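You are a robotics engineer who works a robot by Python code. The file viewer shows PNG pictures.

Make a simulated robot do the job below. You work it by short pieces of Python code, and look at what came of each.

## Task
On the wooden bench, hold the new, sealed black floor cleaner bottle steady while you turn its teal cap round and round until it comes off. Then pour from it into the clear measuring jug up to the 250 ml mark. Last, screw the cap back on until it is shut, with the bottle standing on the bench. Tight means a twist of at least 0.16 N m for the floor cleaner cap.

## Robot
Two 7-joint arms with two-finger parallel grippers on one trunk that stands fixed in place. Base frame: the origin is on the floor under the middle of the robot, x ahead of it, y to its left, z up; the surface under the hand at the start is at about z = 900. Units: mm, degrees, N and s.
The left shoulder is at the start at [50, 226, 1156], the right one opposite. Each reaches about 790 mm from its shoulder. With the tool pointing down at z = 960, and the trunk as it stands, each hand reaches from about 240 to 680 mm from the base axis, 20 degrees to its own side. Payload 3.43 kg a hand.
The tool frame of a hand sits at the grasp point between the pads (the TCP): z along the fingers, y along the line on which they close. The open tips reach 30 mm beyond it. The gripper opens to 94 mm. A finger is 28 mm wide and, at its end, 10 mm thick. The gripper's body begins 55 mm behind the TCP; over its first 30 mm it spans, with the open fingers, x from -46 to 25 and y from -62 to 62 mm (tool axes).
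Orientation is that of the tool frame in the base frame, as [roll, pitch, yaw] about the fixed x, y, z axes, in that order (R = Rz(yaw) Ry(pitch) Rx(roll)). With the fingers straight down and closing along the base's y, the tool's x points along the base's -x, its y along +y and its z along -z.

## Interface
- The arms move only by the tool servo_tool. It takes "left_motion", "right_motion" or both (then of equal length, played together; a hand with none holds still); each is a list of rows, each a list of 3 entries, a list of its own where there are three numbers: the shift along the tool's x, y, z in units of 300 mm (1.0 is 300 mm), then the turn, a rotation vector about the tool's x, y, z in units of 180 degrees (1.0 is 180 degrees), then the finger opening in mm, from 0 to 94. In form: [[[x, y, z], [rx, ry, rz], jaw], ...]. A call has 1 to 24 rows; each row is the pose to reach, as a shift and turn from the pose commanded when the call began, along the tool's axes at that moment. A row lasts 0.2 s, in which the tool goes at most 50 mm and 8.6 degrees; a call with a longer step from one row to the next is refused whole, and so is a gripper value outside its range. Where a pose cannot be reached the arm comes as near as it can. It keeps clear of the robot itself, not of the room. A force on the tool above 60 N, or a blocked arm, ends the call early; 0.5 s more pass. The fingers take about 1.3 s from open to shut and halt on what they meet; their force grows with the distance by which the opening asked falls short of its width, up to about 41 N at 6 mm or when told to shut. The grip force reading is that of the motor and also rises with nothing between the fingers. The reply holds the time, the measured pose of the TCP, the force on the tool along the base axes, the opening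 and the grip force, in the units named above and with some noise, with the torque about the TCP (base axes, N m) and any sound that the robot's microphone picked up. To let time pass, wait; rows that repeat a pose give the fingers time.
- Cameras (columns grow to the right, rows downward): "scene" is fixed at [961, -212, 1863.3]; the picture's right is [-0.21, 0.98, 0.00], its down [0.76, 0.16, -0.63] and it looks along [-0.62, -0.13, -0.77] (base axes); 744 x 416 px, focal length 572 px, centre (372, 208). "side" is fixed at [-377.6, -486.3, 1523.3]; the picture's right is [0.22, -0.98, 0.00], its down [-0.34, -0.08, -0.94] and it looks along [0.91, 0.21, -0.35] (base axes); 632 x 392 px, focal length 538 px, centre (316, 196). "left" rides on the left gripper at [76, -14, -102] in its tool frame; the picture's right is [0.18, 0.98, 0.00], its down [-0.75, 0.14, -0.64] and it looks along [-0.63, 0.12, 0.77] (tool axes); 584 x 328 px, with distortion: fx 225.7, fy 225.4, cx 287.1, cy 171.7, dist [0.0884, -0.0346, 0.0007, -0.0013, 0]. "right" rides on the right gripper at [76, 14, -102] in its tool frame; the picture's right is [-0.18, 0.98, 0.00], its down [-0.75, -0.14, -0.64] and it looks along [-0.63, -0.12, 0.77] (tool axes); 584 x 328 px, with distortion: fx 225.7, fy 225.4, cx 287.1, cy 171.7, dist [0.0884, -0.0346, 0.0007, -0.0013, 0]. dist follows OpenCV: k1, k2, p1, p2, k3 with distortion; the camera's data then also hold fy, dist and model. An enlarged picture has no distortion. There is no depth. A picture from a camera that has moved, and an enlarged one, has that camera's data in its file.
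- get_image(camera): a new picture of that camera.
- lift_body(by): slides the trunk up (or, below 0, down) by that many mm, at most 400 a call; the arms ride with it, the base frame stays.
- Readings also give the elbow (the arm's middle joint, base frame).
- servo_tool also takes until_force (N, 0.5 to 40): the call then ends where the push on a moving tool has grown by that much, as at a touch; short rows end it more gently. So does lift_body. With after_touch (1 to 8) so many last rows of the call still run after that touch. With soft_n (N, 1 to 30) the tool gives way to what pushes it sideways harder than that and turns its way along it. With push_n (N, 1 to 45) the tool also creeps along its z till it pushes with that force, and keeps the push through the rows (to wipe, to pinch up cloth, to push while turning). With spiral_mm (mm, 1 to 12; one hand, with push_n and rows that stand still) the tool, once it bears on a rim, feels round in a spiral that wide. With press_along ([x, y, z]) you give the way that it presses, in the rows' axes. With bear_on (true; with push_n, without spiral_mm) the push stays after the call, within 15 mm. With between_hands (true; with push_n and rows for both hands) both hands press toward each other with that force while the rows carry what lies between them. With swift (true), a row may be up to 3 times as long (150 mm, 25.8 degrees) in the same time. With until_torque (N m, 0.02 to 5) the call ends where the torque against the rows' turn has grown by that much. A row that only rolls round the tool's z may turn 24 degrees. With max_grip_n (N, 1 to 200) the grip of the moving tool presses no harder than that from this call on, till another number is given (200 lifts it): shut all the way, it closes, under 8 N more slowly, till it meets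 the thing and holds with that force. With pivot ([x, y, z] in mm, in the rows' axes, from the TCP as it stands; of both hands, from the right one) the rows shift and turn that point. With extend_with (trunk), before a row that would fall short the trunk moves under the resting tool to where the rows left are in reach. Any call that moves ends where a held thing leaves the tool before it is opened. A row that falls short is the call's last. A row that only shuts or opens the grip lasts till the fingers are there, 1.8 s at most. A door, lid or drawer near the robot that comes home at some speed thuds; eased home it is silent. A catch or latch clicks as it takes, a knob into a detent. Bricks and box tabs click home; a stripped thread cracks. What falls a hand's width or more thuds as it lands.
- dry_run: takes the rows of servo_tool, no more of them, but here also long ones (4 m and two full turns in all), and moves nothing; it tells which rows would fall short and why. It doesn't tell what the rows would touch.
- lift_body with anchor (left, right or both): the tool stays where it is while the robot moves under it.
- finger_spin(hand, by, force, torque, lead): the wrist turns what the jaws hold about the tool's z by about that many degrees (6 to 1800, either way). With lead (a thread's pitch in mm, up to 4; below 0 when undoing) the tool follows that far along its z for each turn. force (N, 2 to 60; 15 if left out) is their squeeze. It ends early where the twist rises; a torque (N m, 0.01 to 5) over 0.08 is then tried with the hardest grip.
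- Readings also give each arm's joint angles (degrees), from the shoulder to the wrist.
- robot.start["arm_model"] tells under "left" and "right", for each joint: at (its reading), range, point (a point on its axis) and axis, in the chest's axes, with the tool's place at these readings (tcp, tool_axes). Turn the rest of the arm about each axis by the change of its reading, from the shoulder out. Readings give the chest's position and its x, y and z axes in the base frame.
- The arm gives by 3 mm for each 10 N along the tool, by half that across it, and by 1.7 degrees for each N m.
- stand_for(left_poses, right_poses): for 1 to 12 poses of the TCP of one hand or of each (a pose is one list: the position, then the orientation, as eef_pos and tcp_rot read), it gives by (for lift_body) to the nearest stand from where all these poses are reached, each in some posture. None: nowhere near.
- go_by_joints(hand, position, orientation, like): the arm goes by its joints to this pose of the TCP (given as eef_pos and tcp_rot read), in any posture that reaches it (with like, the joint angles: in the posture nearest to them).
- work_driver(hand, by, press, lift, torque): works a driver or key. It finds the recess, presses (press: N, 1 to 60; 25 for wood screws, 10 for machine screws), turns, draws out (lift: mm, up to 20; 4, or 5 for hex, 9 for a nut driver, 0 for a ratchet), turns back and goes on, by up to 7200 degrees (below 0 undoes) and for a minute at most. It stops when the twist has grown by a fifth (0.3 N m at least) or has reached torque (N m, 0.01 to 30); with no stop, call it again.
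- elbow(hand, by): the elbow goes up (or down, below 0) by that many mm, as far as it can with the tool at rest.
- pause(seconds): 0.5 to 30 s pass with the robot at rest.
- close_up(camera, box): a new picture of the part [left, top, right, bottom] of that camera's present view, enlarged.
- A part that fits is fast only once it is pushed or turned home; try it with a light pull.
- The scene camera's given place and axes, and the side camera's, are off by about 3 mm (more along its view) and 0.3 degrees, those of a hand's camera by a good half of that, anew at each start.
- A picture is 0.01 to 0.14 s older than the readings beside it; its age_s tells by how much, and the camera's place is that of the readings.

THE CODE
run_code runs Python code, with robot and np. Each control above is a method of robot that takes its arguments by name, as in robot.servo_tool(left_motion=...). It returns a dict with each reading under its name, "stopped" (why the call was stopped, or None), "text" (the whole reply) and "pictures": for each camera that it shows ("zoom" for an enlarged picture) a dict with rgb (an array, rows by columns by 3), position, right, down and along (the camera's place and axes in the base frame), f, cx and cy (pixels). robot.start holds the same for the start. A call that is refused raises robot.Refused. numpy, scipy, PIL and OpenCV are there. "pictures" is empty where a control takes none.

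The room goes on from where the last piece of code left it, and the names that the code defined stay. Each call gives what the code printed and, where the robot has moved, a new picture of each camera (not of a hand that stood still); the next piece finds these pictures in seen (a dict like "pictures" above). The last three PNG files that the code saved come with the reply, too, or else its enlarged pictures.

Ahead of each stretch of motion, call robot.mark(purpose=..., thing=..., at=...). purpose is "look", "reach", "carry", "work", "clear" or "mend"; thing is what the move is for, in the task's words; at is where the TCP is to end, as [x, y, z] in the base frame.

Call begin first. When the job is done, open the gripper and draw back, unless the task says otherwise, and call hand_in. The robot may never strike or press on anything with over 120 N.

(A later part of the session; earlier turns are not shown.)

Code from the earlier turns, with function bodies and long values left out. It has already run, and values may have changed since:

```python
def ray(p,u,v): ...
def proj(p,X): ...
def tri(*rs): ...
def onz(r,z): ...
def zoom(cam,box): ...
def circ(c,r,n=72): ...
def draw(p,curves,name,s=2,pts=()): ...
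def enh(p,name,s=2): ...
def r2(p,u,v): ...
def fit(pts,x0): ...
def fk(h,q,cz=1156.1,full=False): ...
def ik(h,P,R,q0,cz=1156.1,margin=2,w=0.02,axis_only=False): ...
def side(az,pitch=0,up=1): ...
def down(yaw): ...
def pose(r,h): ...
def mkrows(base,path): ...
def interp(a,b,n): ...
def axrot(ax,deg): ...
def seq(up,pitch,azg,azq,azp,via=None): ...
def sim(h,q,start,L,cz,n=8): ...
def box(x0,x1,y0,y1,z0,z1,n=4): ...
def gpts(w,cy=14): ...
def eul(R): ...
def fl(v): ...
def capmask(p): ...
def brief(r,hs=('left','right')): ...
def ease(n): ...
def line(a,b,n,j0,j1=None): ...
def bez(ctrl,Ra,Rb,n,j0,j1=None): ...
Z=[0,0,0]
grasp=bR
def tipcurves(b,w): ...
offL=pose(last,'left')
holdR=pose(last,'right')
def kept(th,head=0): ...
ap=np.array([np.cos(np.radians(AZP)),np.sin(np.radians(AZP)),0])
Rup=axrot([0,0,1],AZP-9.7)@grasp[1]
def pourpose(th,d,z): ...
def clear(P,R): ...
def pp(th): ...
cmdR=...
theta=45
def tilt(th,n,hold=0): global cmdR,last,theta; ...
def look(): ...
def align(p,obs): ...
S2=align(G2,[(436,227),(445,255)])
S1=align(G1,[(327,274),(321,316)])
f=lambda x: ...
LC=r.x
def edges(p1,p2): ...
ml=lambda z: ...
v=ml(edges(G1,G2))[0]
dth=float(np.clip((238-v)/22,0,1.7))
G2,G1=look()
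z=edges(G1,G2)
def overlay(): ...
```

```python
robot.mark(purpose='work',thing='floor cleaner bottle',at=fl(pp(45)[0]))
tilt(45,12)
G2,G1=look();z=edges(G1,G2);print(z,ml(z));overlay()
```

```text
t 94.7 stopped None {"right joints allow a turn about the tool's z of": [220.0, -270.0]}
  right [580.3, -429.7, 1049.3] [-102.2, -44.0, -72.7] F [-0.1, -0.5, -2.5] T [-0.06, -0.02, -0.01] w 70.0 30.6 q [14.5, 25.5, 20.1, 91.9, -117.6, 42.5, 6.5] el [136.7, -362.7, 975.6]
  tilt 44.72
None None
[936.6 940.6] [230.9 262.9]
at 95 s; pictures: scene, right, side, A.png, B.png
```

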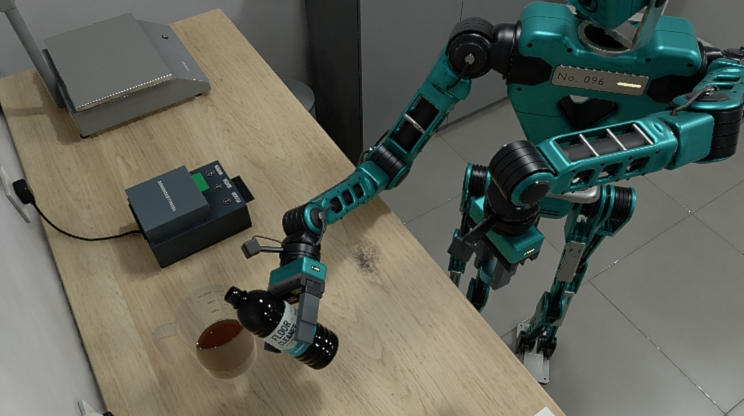

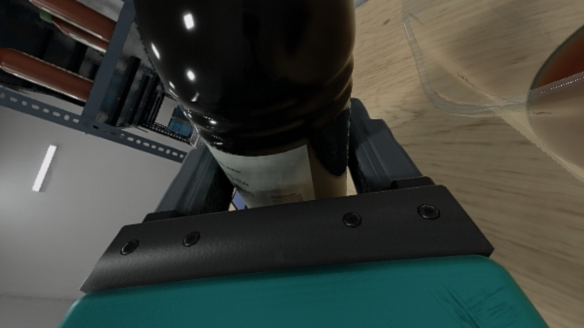

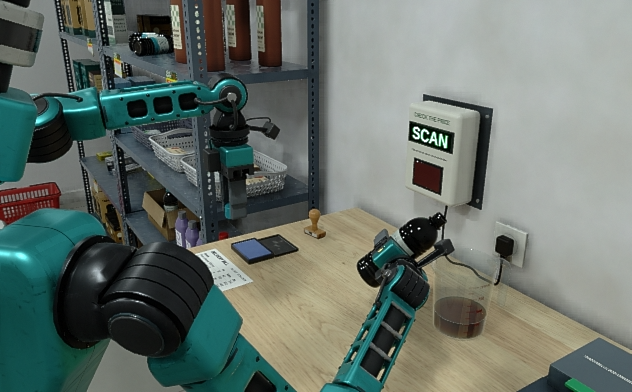

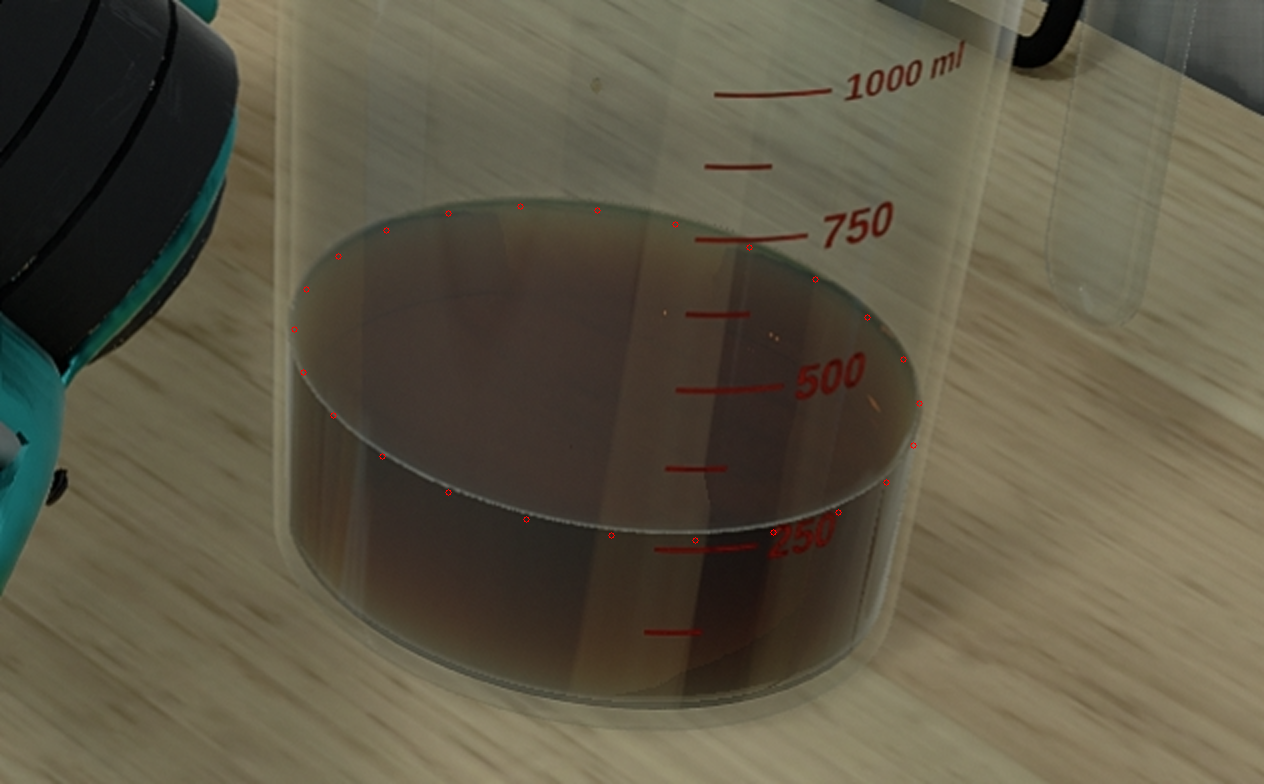

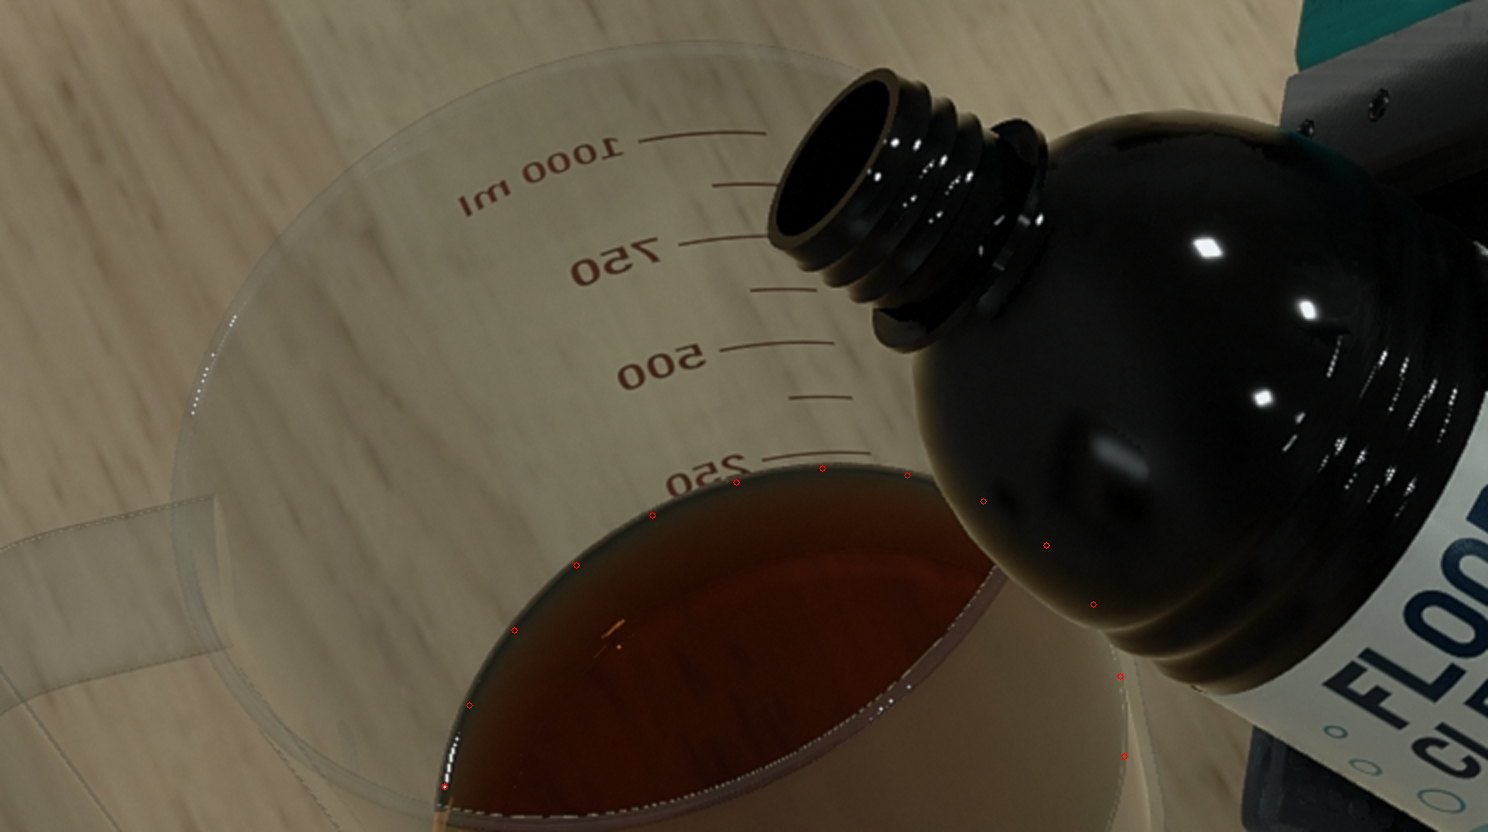

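```python
n=18
pos=bez([cmdR[0],[570,-330,1025],holdR[0]+[0,0,40],holdR[0]+[0,0,4]],Rup,holdR[1],n,0)
s=np.clip(np.arange(1,n+1)/(n-6),0,1);s=s*s*(3-2*s)
path=[(P,axrot(ap,45*(1-t))@R,0) for (P,R,_),t in zip(pos,s)]
print(min(min(clear(P,R)[:2]) for P,R,_ in path))
d=robot.dry_run(right_motion=mkrows(cmdR,path));print(d['text'])
if d['text'].startswith('every') and min(min(clear(P,R)[:2]) for P,R,_ in path)>=12:
    robot.mark(purpose='carry',thing='floor cleaner bottle',at=fl(holdR[0]))
    last=robot.servo_tool(right_motion=mkrows(cmdR,path));brief(last,['right']);cmdR=path[-1][:2]
    last=robot.servo_tool(right_motion=mkrows(cmdR,[(cmdR[0]+[0,0,-d],cmdR[1],0) for d in (1.5,2.5,3.3,4,4.6,5.2)]),until_force=4);brief(last)
    HL=zoom('left',[220,40,360,180]);G1=zoom('side',[185,190,290,280]);G2=zoom('scene',[420,240,550,340])
```

```text
17
every row is in reach
t 98.4 stopped None {"right joints allow a turn about the tool's z of": [40.0, -180.0]}
  right [477.4, -139.7, 982.3] [179.7, -77.8, 24.9] F [-0.2, -0.3, -1.5] T [-0.01, -0.01, 0.04] w 70.0 31.7 q [-6.7, 12.6, -9.5, 120.1, -151.7, 34.3, -15.6] el [34.9, -289.1, 933.0]
t 100.3 stopped stopped in row 6 (right hand): the force on the tool changed by as much as was asked; the commanded pose now lies on the row's line, as far along as the tool got {"right joints allow a turn about the tool's z of": [40.0, -180.0], 'stopped in row 6 (right hand)': "the force on the tool changed by as much as was asked; the commanded pose now lies on the row's line, as far along as the tool got"}
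  left [478.3, -140.6, 1177.7] [179.9, -0.3, -48.5] F [0.1, -0.5, 0.6] T [-0.03, -0.03, 0.01] w 31.2 40.6 q [112.0, -20.8, -101.3, 38.3, -62.3, 94.5, 9.6] el [306.0, 98.2, 1334.7]
  right [476.9, -141.3, 980.3] [-180.0, -78.0, 24.8] F [1.4, 0.5, -1.2] T [0.01, 0.02, 0.0] w 70.0 31.2 q [-7.0, 12.9, -9.6, 119.7, -151.3, 33.4, -15.9] el [33.5, -292.0, 936.4]
at 100 s; pictures: scene, right, side, 182_zoom.png, 183_zoom.png, 184_zoom.png
```

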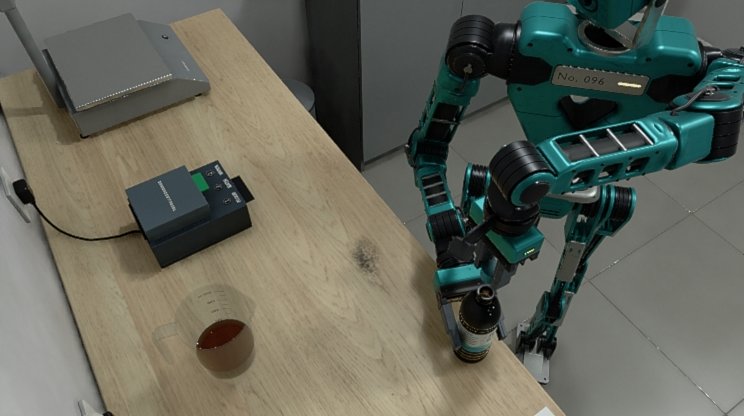

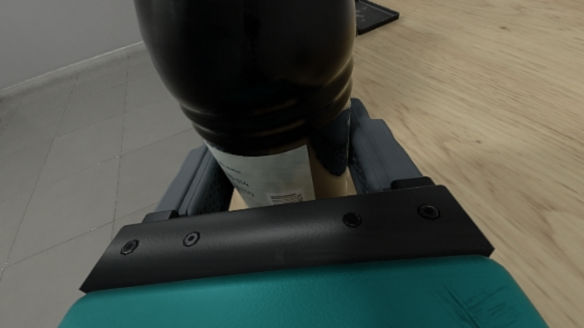

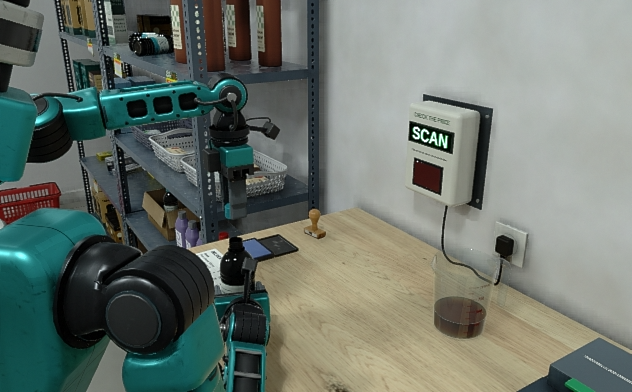

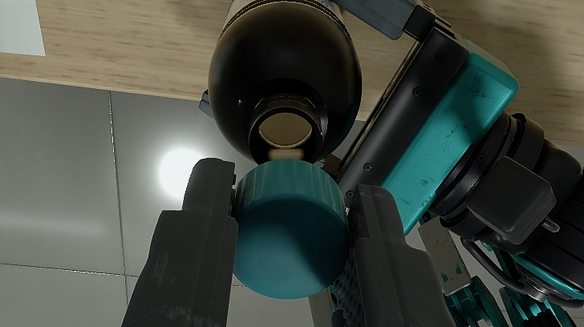

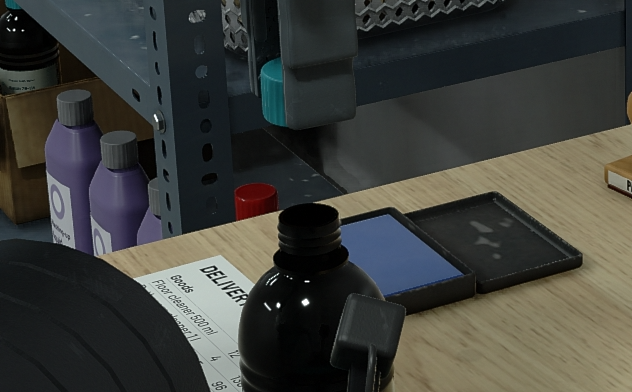

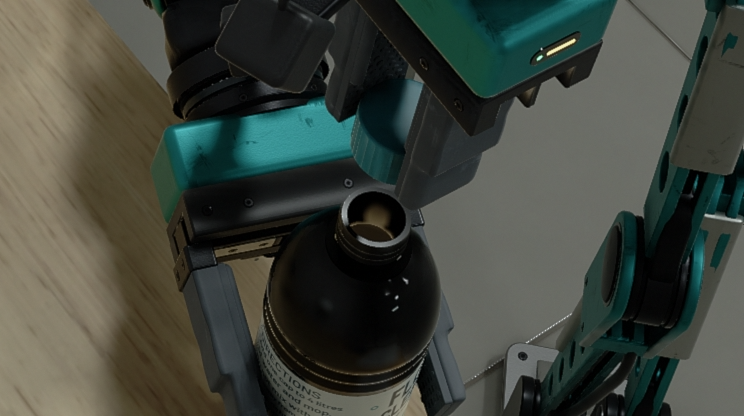

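```python
robot.mark(purpose='carry',thing='teal cap',at=[477,-140,1118])
cmdL=(offL[0]+[0,0,55],offL[1]);bR=pose(last,'right')
pl=line(cmdL,(offL[0]+[-0.2,-0.3,12],offL[1]),6,0)
last=robot.servo_tool(left_motion=mkrows(cmdL,pl),right_motion=mkrows(bR,line(bR,(bR[0]+[0,0,-0.6],bR[1]),6,0)));brief(last);cmdL=pl[-1][:2]
last=robot.servo_tool(left_motion=mkrows(cmdL,[(cmdL[0]-[0,0,d],cmdL[1],0) for d in (3,6,9,11.5,13.5,15,16,17,18,19,20,21)]),until_force=5);brief(last)
HL=zoom('left',[200,70,380,200]);G1=zoom('side',[185,200,290,290]);G2=zoom('scene',[420,240,550,340])
```

```text
t 101.9 stopped None {"left joints allow a turn about the tool's z of": [180.0, -160.0], "right joints allow a turn about the tool's z of": [40.0, -180.0]}
  left [478.1, -140.6, 1133.5] [180.0, -0.3, -48.5] F [-0.3, 0.0, 0.3] T [0.02, 0.01, 0.01] w 31.2 40.8 q [108.2, -19.1, -103.3, 43.8, -64.2, 89.4, 12.2] el [322.5, 108.2, 1318.2]
  right [477.1, -141.3, 980.2] [179.9, -77.9, 24.7] F [1.3, -0.3, -1.3] T [-0.03, 0.02, -0.01] w 70.0 30.5 q [-7.0, 12.9, -9.6, 119.6, -151.2, 33.3, -16.0] el [33.5, -292.0, 936.4]
t 104.8 stopped stopped in row 12 (left hand): the force on the tool changed by as much as was asked; the commanded pose now lies on the row's line, as far along as the tool got {"left joints allow a turn about the tool's z of": [180.0, -160.0], 'stopped in row 12 (left hand)': "the force on the tool changed by as much as was asked; the commanded pose now lies on the row's line, as far along as the tool got"}
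  left [478.3, -139.3, 1118.1] [180.0, -0.3, -48.5] F [0.6, -1.1, 0.3] T [-0.01, 0.0, 0.01] w 31.2 40.5 q [106.7, -18.6, -104.1, 45.3, -65.1, 87.6, 12.9] el [320.4, 106.5, 1311.4]
  right [477.1, -141.3, 980.3] [180.0, -77.9, 24.8] F [0.0, 0.0, -0.6] T [-0.03, 0.06, 0.0] w 70.0 31.5 q [-7.0, 12.9, -9.6, 119.6, -151.2, 33.4, -15.9] el [33.5, -292.0, 936.4]
at 105 s; pictures: scene, left, side, 188_zoom.png, 189_zoom.png, 190_zoom.png
```

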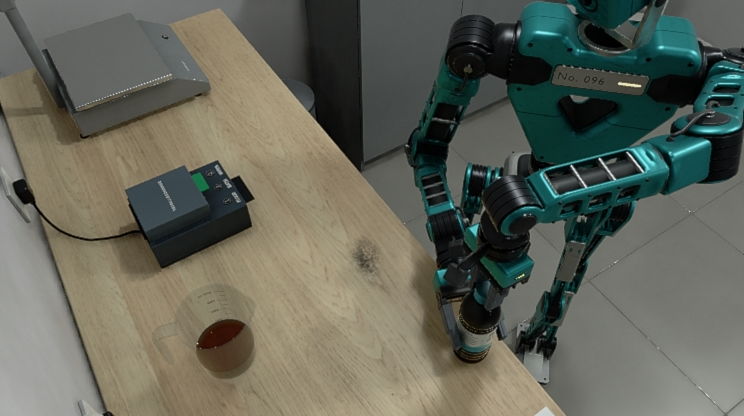

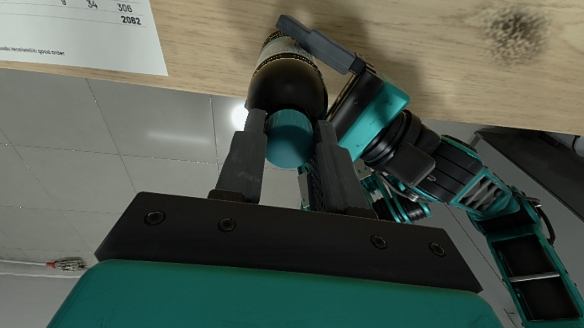

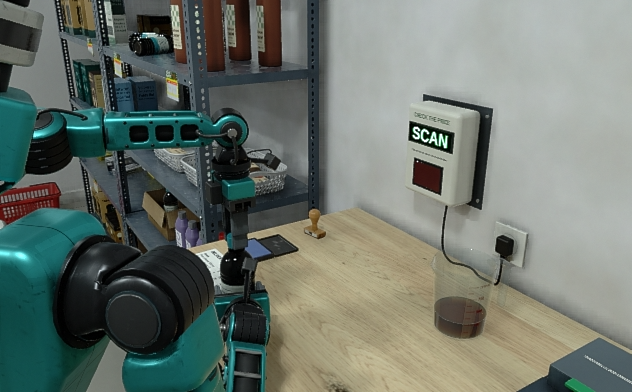

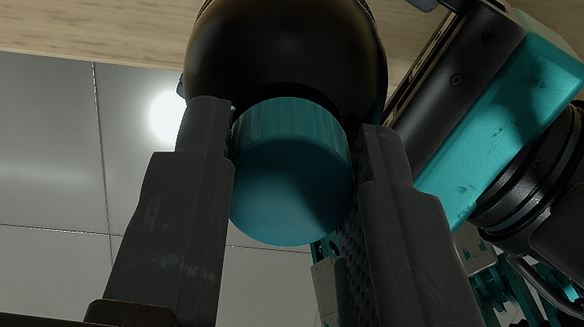

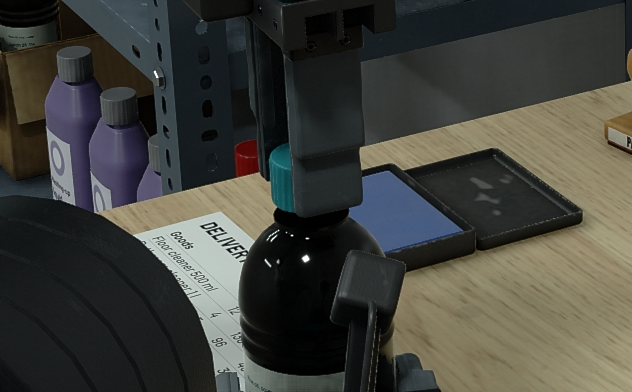

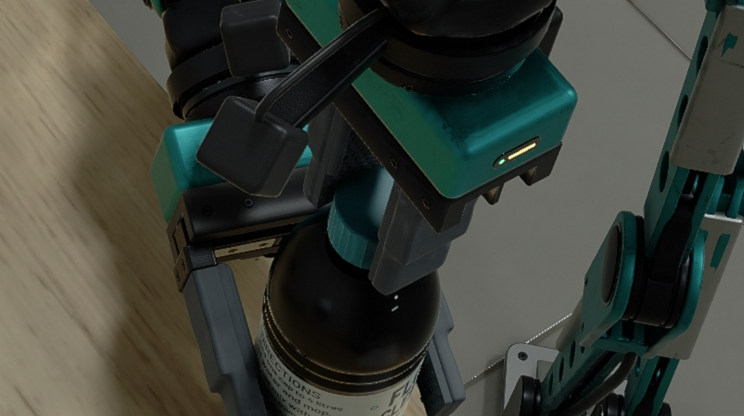

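```python
robot.mark(purpose='work',thing='teal cap',at=[477,-140,1114])
last=robot.servo_tool(left_motion=[[Z,[0,0,a/180],0] for a in (6,18,33,48,63,78,90,96)],push_n=5,until_torque=0.25);brief(last)
```

```text
t 106.8 stopped None {"left joints allow a turn about the tool's z of": [90.0, -260.0]}
  left [477.2, -140.9, 1116.7] [179.9, -0.1, -144.5] F [-1.3, 0.8, 4.3] T [0.11, -0.01, 0.01] w 31.2 40.5 q [103.1, -18.6, -97.3, 44.4, -73.0, 91.2, -82.2] el [321.3, 110.6, 1296.1]
  right [477.0, -141.5, 980.3] [-179.7, -78.0, 24.4] F [0.7, -0.2, -2.1] T [-0.02, 0.06, -0.02] w 70.0 31.4 q [-7.0, 12.8, -9.5, 119.6, -151.3, 33.3, -15.9] el [33.9, -290.3, 938.7]
at 107 s; pictures: scene, left, side
```

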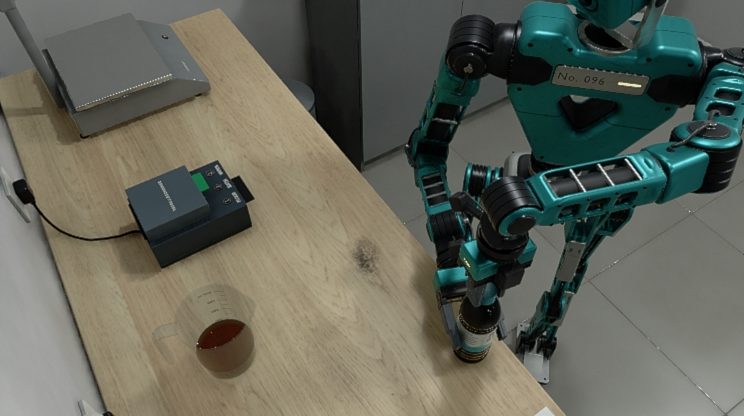

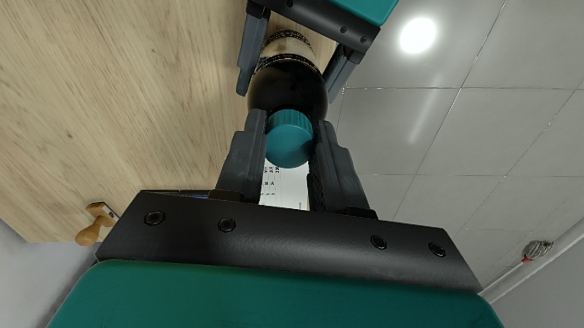

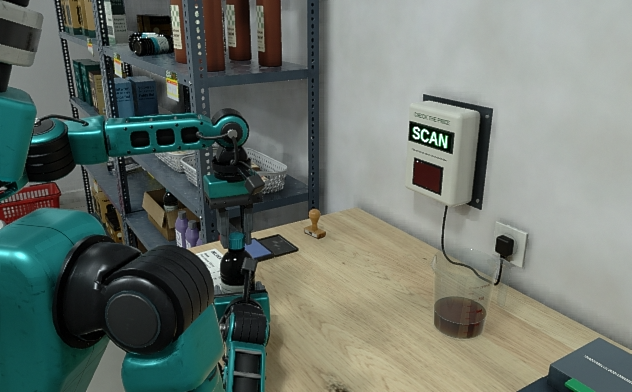

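```python
last=robot.finger_spin(hand='left',by=720,force=25,lead=3,torque=0.3);print(last['text'])
HL=zoom('left',[200,70,380,200]);G1=zoom('side',[185,200,290,290]);G2=zoom('scene',[420,240,550,340])
```

```text
clock: 133.3
left_eef_pos: [478.1, -141.1, 1113.1]
left_tcp_rot: [179.6, 0.0, -9.7]
left_contact_force: [0.2, 0.6, 0.4]
left_mean force: [-0.52, 0.04, -0.03]
left_torque: [-0.02, -0.02, 0.0]
left_grip_width: 48.2
left_gripper_force: 0.0
left_joint angles: [102.8, -17.9, -97.6, 45.6, -73.0, 90.1, 53.1]
left_elbow: [324.5, 113.4, 1294.4]
right_eef_pos: [477.1, -141.2, 980.2]
right_tcp_rot: [179.8, -77.9, 24.7]
right_contact_force: [0.1, -0.9, -1.2]
right_mean force: [0.56, -0.24, -0.96]
right_torque: [0.02, 0.05, -0.02]
right_grip_width: 70.0
right_gripper_force: 31.2
right_joint angles: [-7.0, 12.9, -9.6, 119.6, -151.2, 33.3, -16.0]
right_elbow: [35.3, -291.0, 936.7]
trunk travel left (down, up): [-262.0, 5.0]
chest position: [0.4, 0.0, 1234.9]
chest axes: [[1.0, 0.0, -0.0001], [0.0, 1.0, 0.0], [0.0001, 0.0, 1.0]]
fingers rolled: 343.0
strokes: 5
stopped: the twist at the wrist rose to the torque asked for
at 133 s; pictures: scene, left, side, 195_zoom.png, 196_zoom.png, 197_zoom.png
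```

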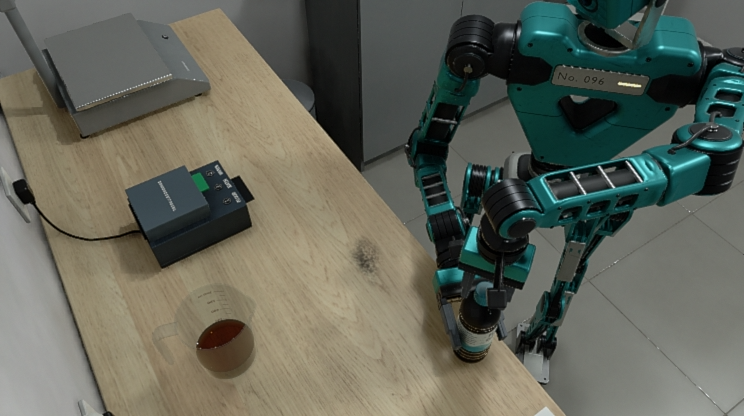

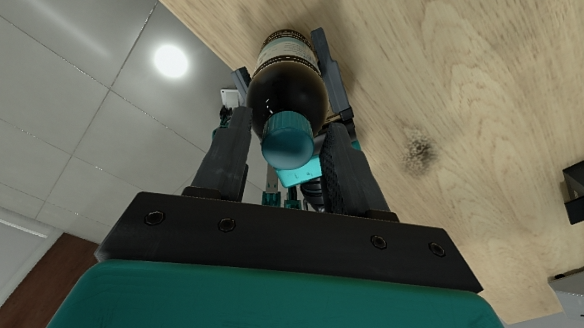

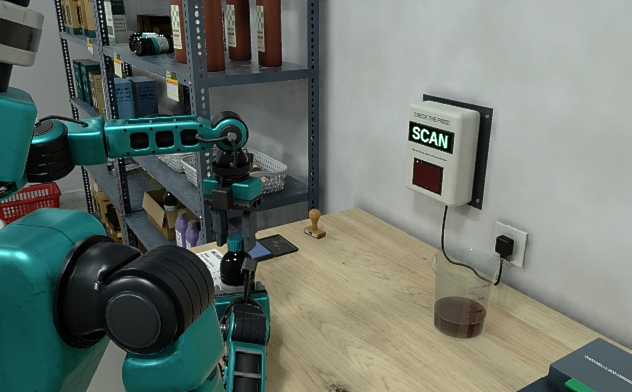

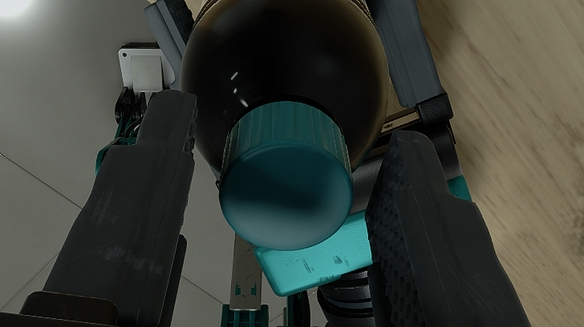

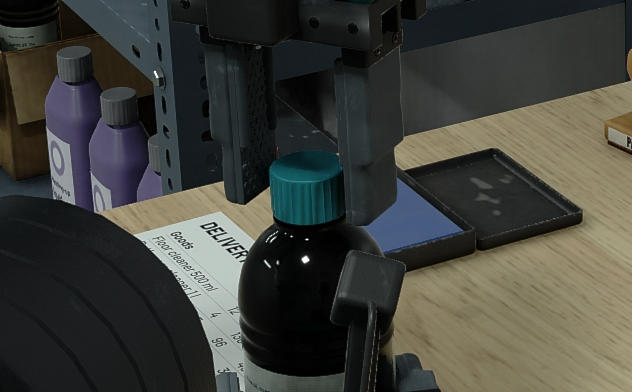

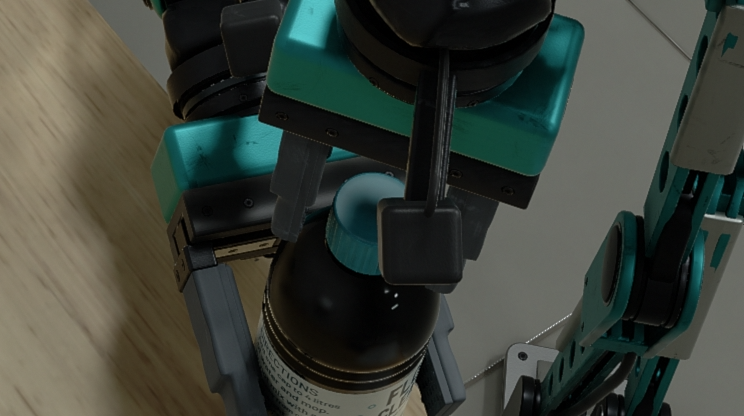

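```python
bL=pose(last,'left');bR=pose(last,'right')
pl=bez([bL[0],bL[0]+[0,0,70],bL[0]+[-10,10,110],[400,-20,1260]],bL[1],bL[1],14,48)
pl=[(P,R,48 if i<5 else 94) for i,(P,R,_) in enumerate(pl)];pl+=[pl[-1]]*6
pr=[(bR[0],bR[1],0)]*6+bez([bR[0],bR[0]+[0,0,35],grasp[0]+[0,0,40],grasp[0]+[0,0,4]],bR[1],grasp[1],14,0)
print([fl(p[0]) for p in pl[:8]],min(min(clear(P,R)[:2]) for P,R,_ in pr))
d=robot.dry_run(left_motion=mkrows(bL,pl),right_motion=mkrows(bR,pr));print(d['text'])
if d['text'].startswith('every'):
    robot.mark(purpose='carry',thing='floor cleaner bottle',at=fl(grasp[0]))
    last=robot.servo_tool(left_motion=mkrows(bL,pl),right_motion=mkrows(bR,pr));brief(last);cmdR=pr[-1][:2]
    last=robot.servo_tool(right_motion=mkrows(cmdR,[(cmdR[0]+[0,0,-d],cmdR[1],0) for d in (1.5,2.5,3.3,4,4.6,5.2)]),until_force=4);brief(last,['right'])
```

```text
[[478.1, -141.1, 1116.1], [478.0, -141.0, 1124.5], [477.6, -140.5, 1136.7], [476.5, -139.2, 1151.4], [474.4, -136.3, 1167.3], [470.5, -130.9, 1183.5], [464.6, -122.2, 1199.0], [456.3, -109.8, 1213.3]] 50
every row is in reach
t 137.9 stopped None {"left joints allow a turn about the tool's z of": [240.0, -140.0], "right joints allow a turn about the tool's z of": [360.0, -120.0]}
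  left [398.9, -19.7, 1258.3] [179.6, -0.1, -9.7] F [-0.8, 0.7, 0.8] T [-0.01, 0.0, -0.02] w 93.8 0.1 q [118.7, 9.5, -86.2, 82.3, -62.5, 101.1, 66.9] el [310.7, 255.0, 1382.5]
  right [459.8, -440.0, 982.7] [179.6, -78.0, 10.3] F [-0.7, 0.7, -2.3] T [0.02, -0.02, -0.01] w 70.0 31.1 q [-24.8, 47.7, 17.7, 104.8, -84.4, 14.6, -46.9] el [-18.1, -455.8, 1047.3]
t 139.2 stopped None {"right joints allow a turn about the tool's z of": [360.0, -120.0]}
  right [460.9, -439.2, 980.1] [179.9, -78.1, 10.1] F [0.1, -0.3, 2.0] T [0.03, 0.1, 0.0] w 70.0 31.2 q [-24.3, 46.8, 17.6, 104.3, -83.6, 15.0, -48.5] el [-16.9, -450.0, 1039.7]
at 139 s; pictures: scene, right, left, side
```

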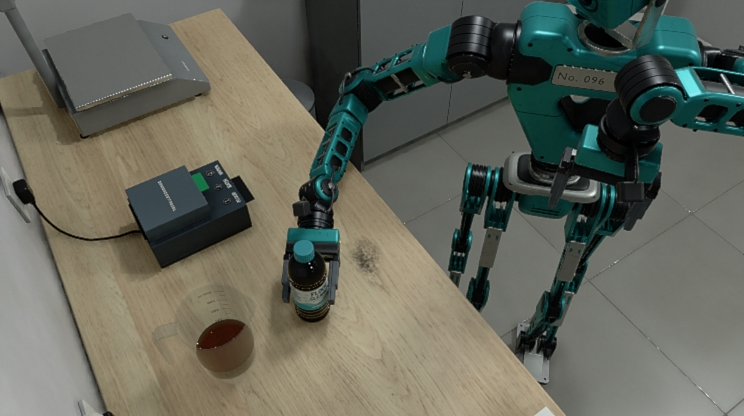

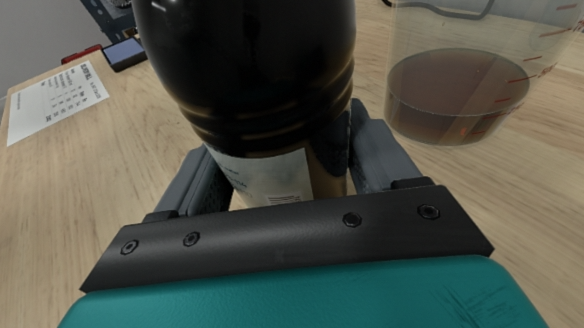

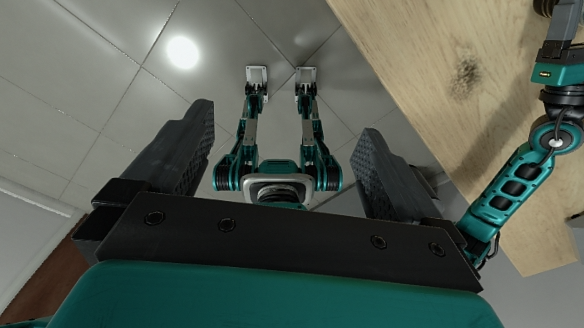

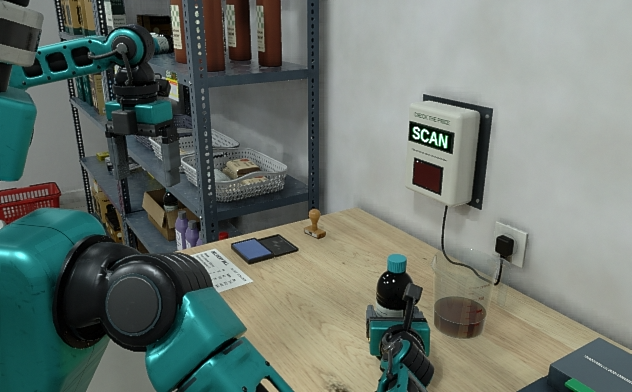

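```python
bR=pose(last,'right');Pend=np.array([335,-461,1060.])
path=bez([bR[0],bR[0]-bR[1][:,2]*80,Pend],bR[1],bR[1],8,94)
d=robot.dry_run(right_motion=mkrows(bR,path));print(d['text'])
robot.mark(purpose='clear',thing='floor cleaner bottle',at=fl(Pend))
last=robot.servo_tool(right_motion=[[Z,Z,94]]);brief(last,['right'])
if d['text'].startswith('every') and last['right_grip_width']>88:
    last=robot.servo_tool(right_motion=mkrows(bR,path));brief(last)
F1=zoom('scene',[130,220,370,400]);F2=zoom('side',[350,230,530,380]);F3=zoom('right',[200,0,480,200])
```

```text
every row is in reach
t 140.4 stopped None {"right joints allow a turn about the tool's z of": [360.0, -120.0]}
  right [459.4, -440.4, 977.7] [-179.9, -78.1, 9.9] F [0.4, -0.3, 0.0] T [-0.01, -0.01, -0.02] w 94.2 0.1 q [-24.2, 46.5, 17.5, 104.2, -83.5, 15.2, -48.9] el [-17.7, -446.9, 1039.3]
t 142.4 stopped None {"right joints allow a turn about the tool's z of": [240.0, -120.0]}
  left [398.7, -19.6, 1258.4] [179.6, -0.1, -9.7] F [0.1, -0.6, 0.5] T [0.01, 0.01, 0.01] w 93.8 0.0 q [118.7, 9.5, -86.2, 82.3, -62.5, 101.1, 66.9] el [310.7, 255.0, 1382.5]
  right [333.1, -460.9, 1058.6] [179.8, -77.9, 10.0] F [0.2, 0.1, 0.2] T [0.02, 0.01, 0.0] w 94.2 0.0 q [-51.4, 34.2, 52.3, 124.0, -72.6, 30.0, -51.4] el [-132.4, -408.0, 1074.2]
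at 142 s; pictures: scene, right, side, 206_zoom.png, 207_zoom.png, 208_zoom.png
```

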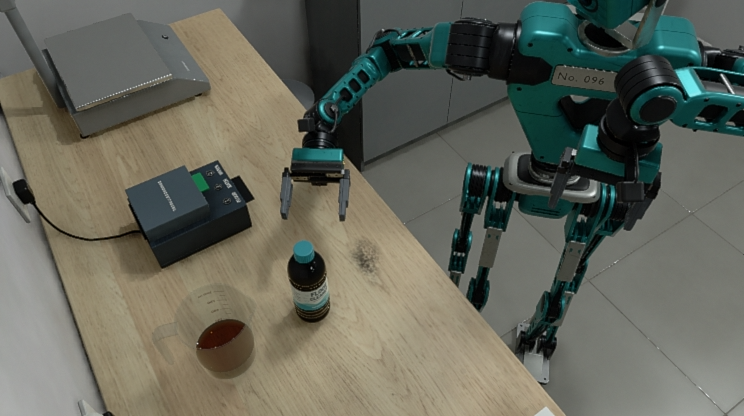

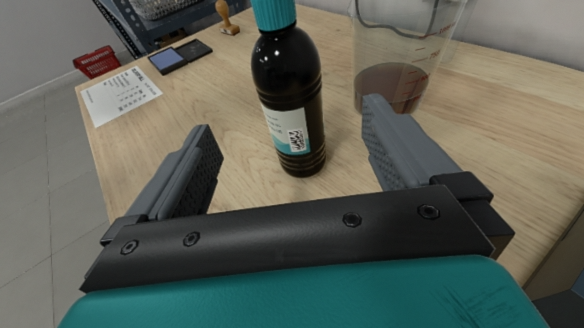

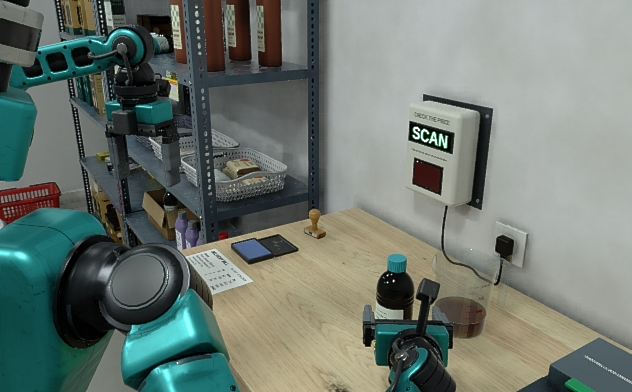

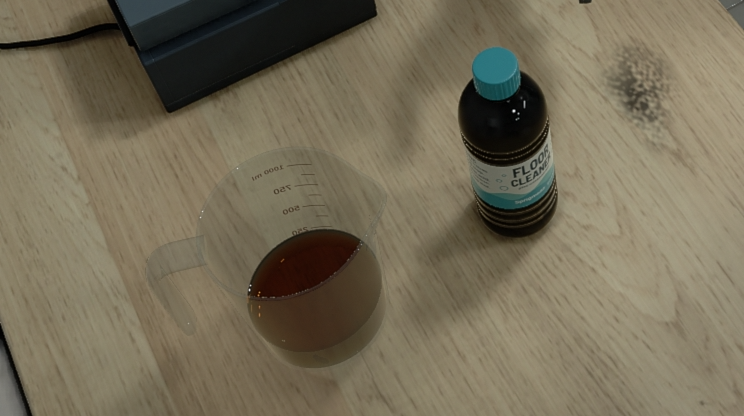

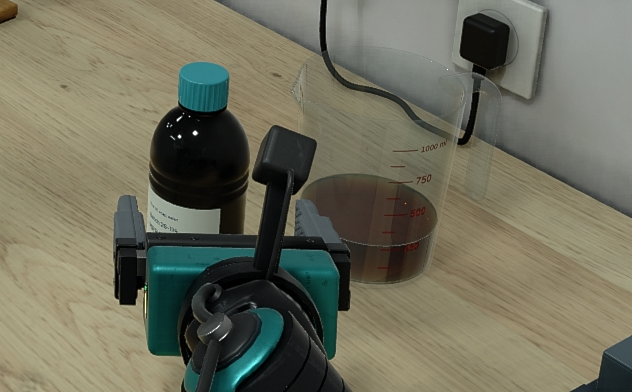

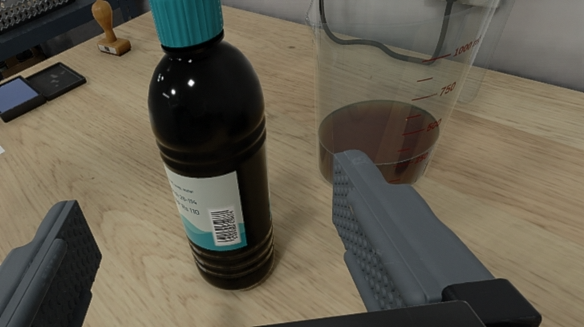

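Request:
hand_in()

```text
Handed in.
```

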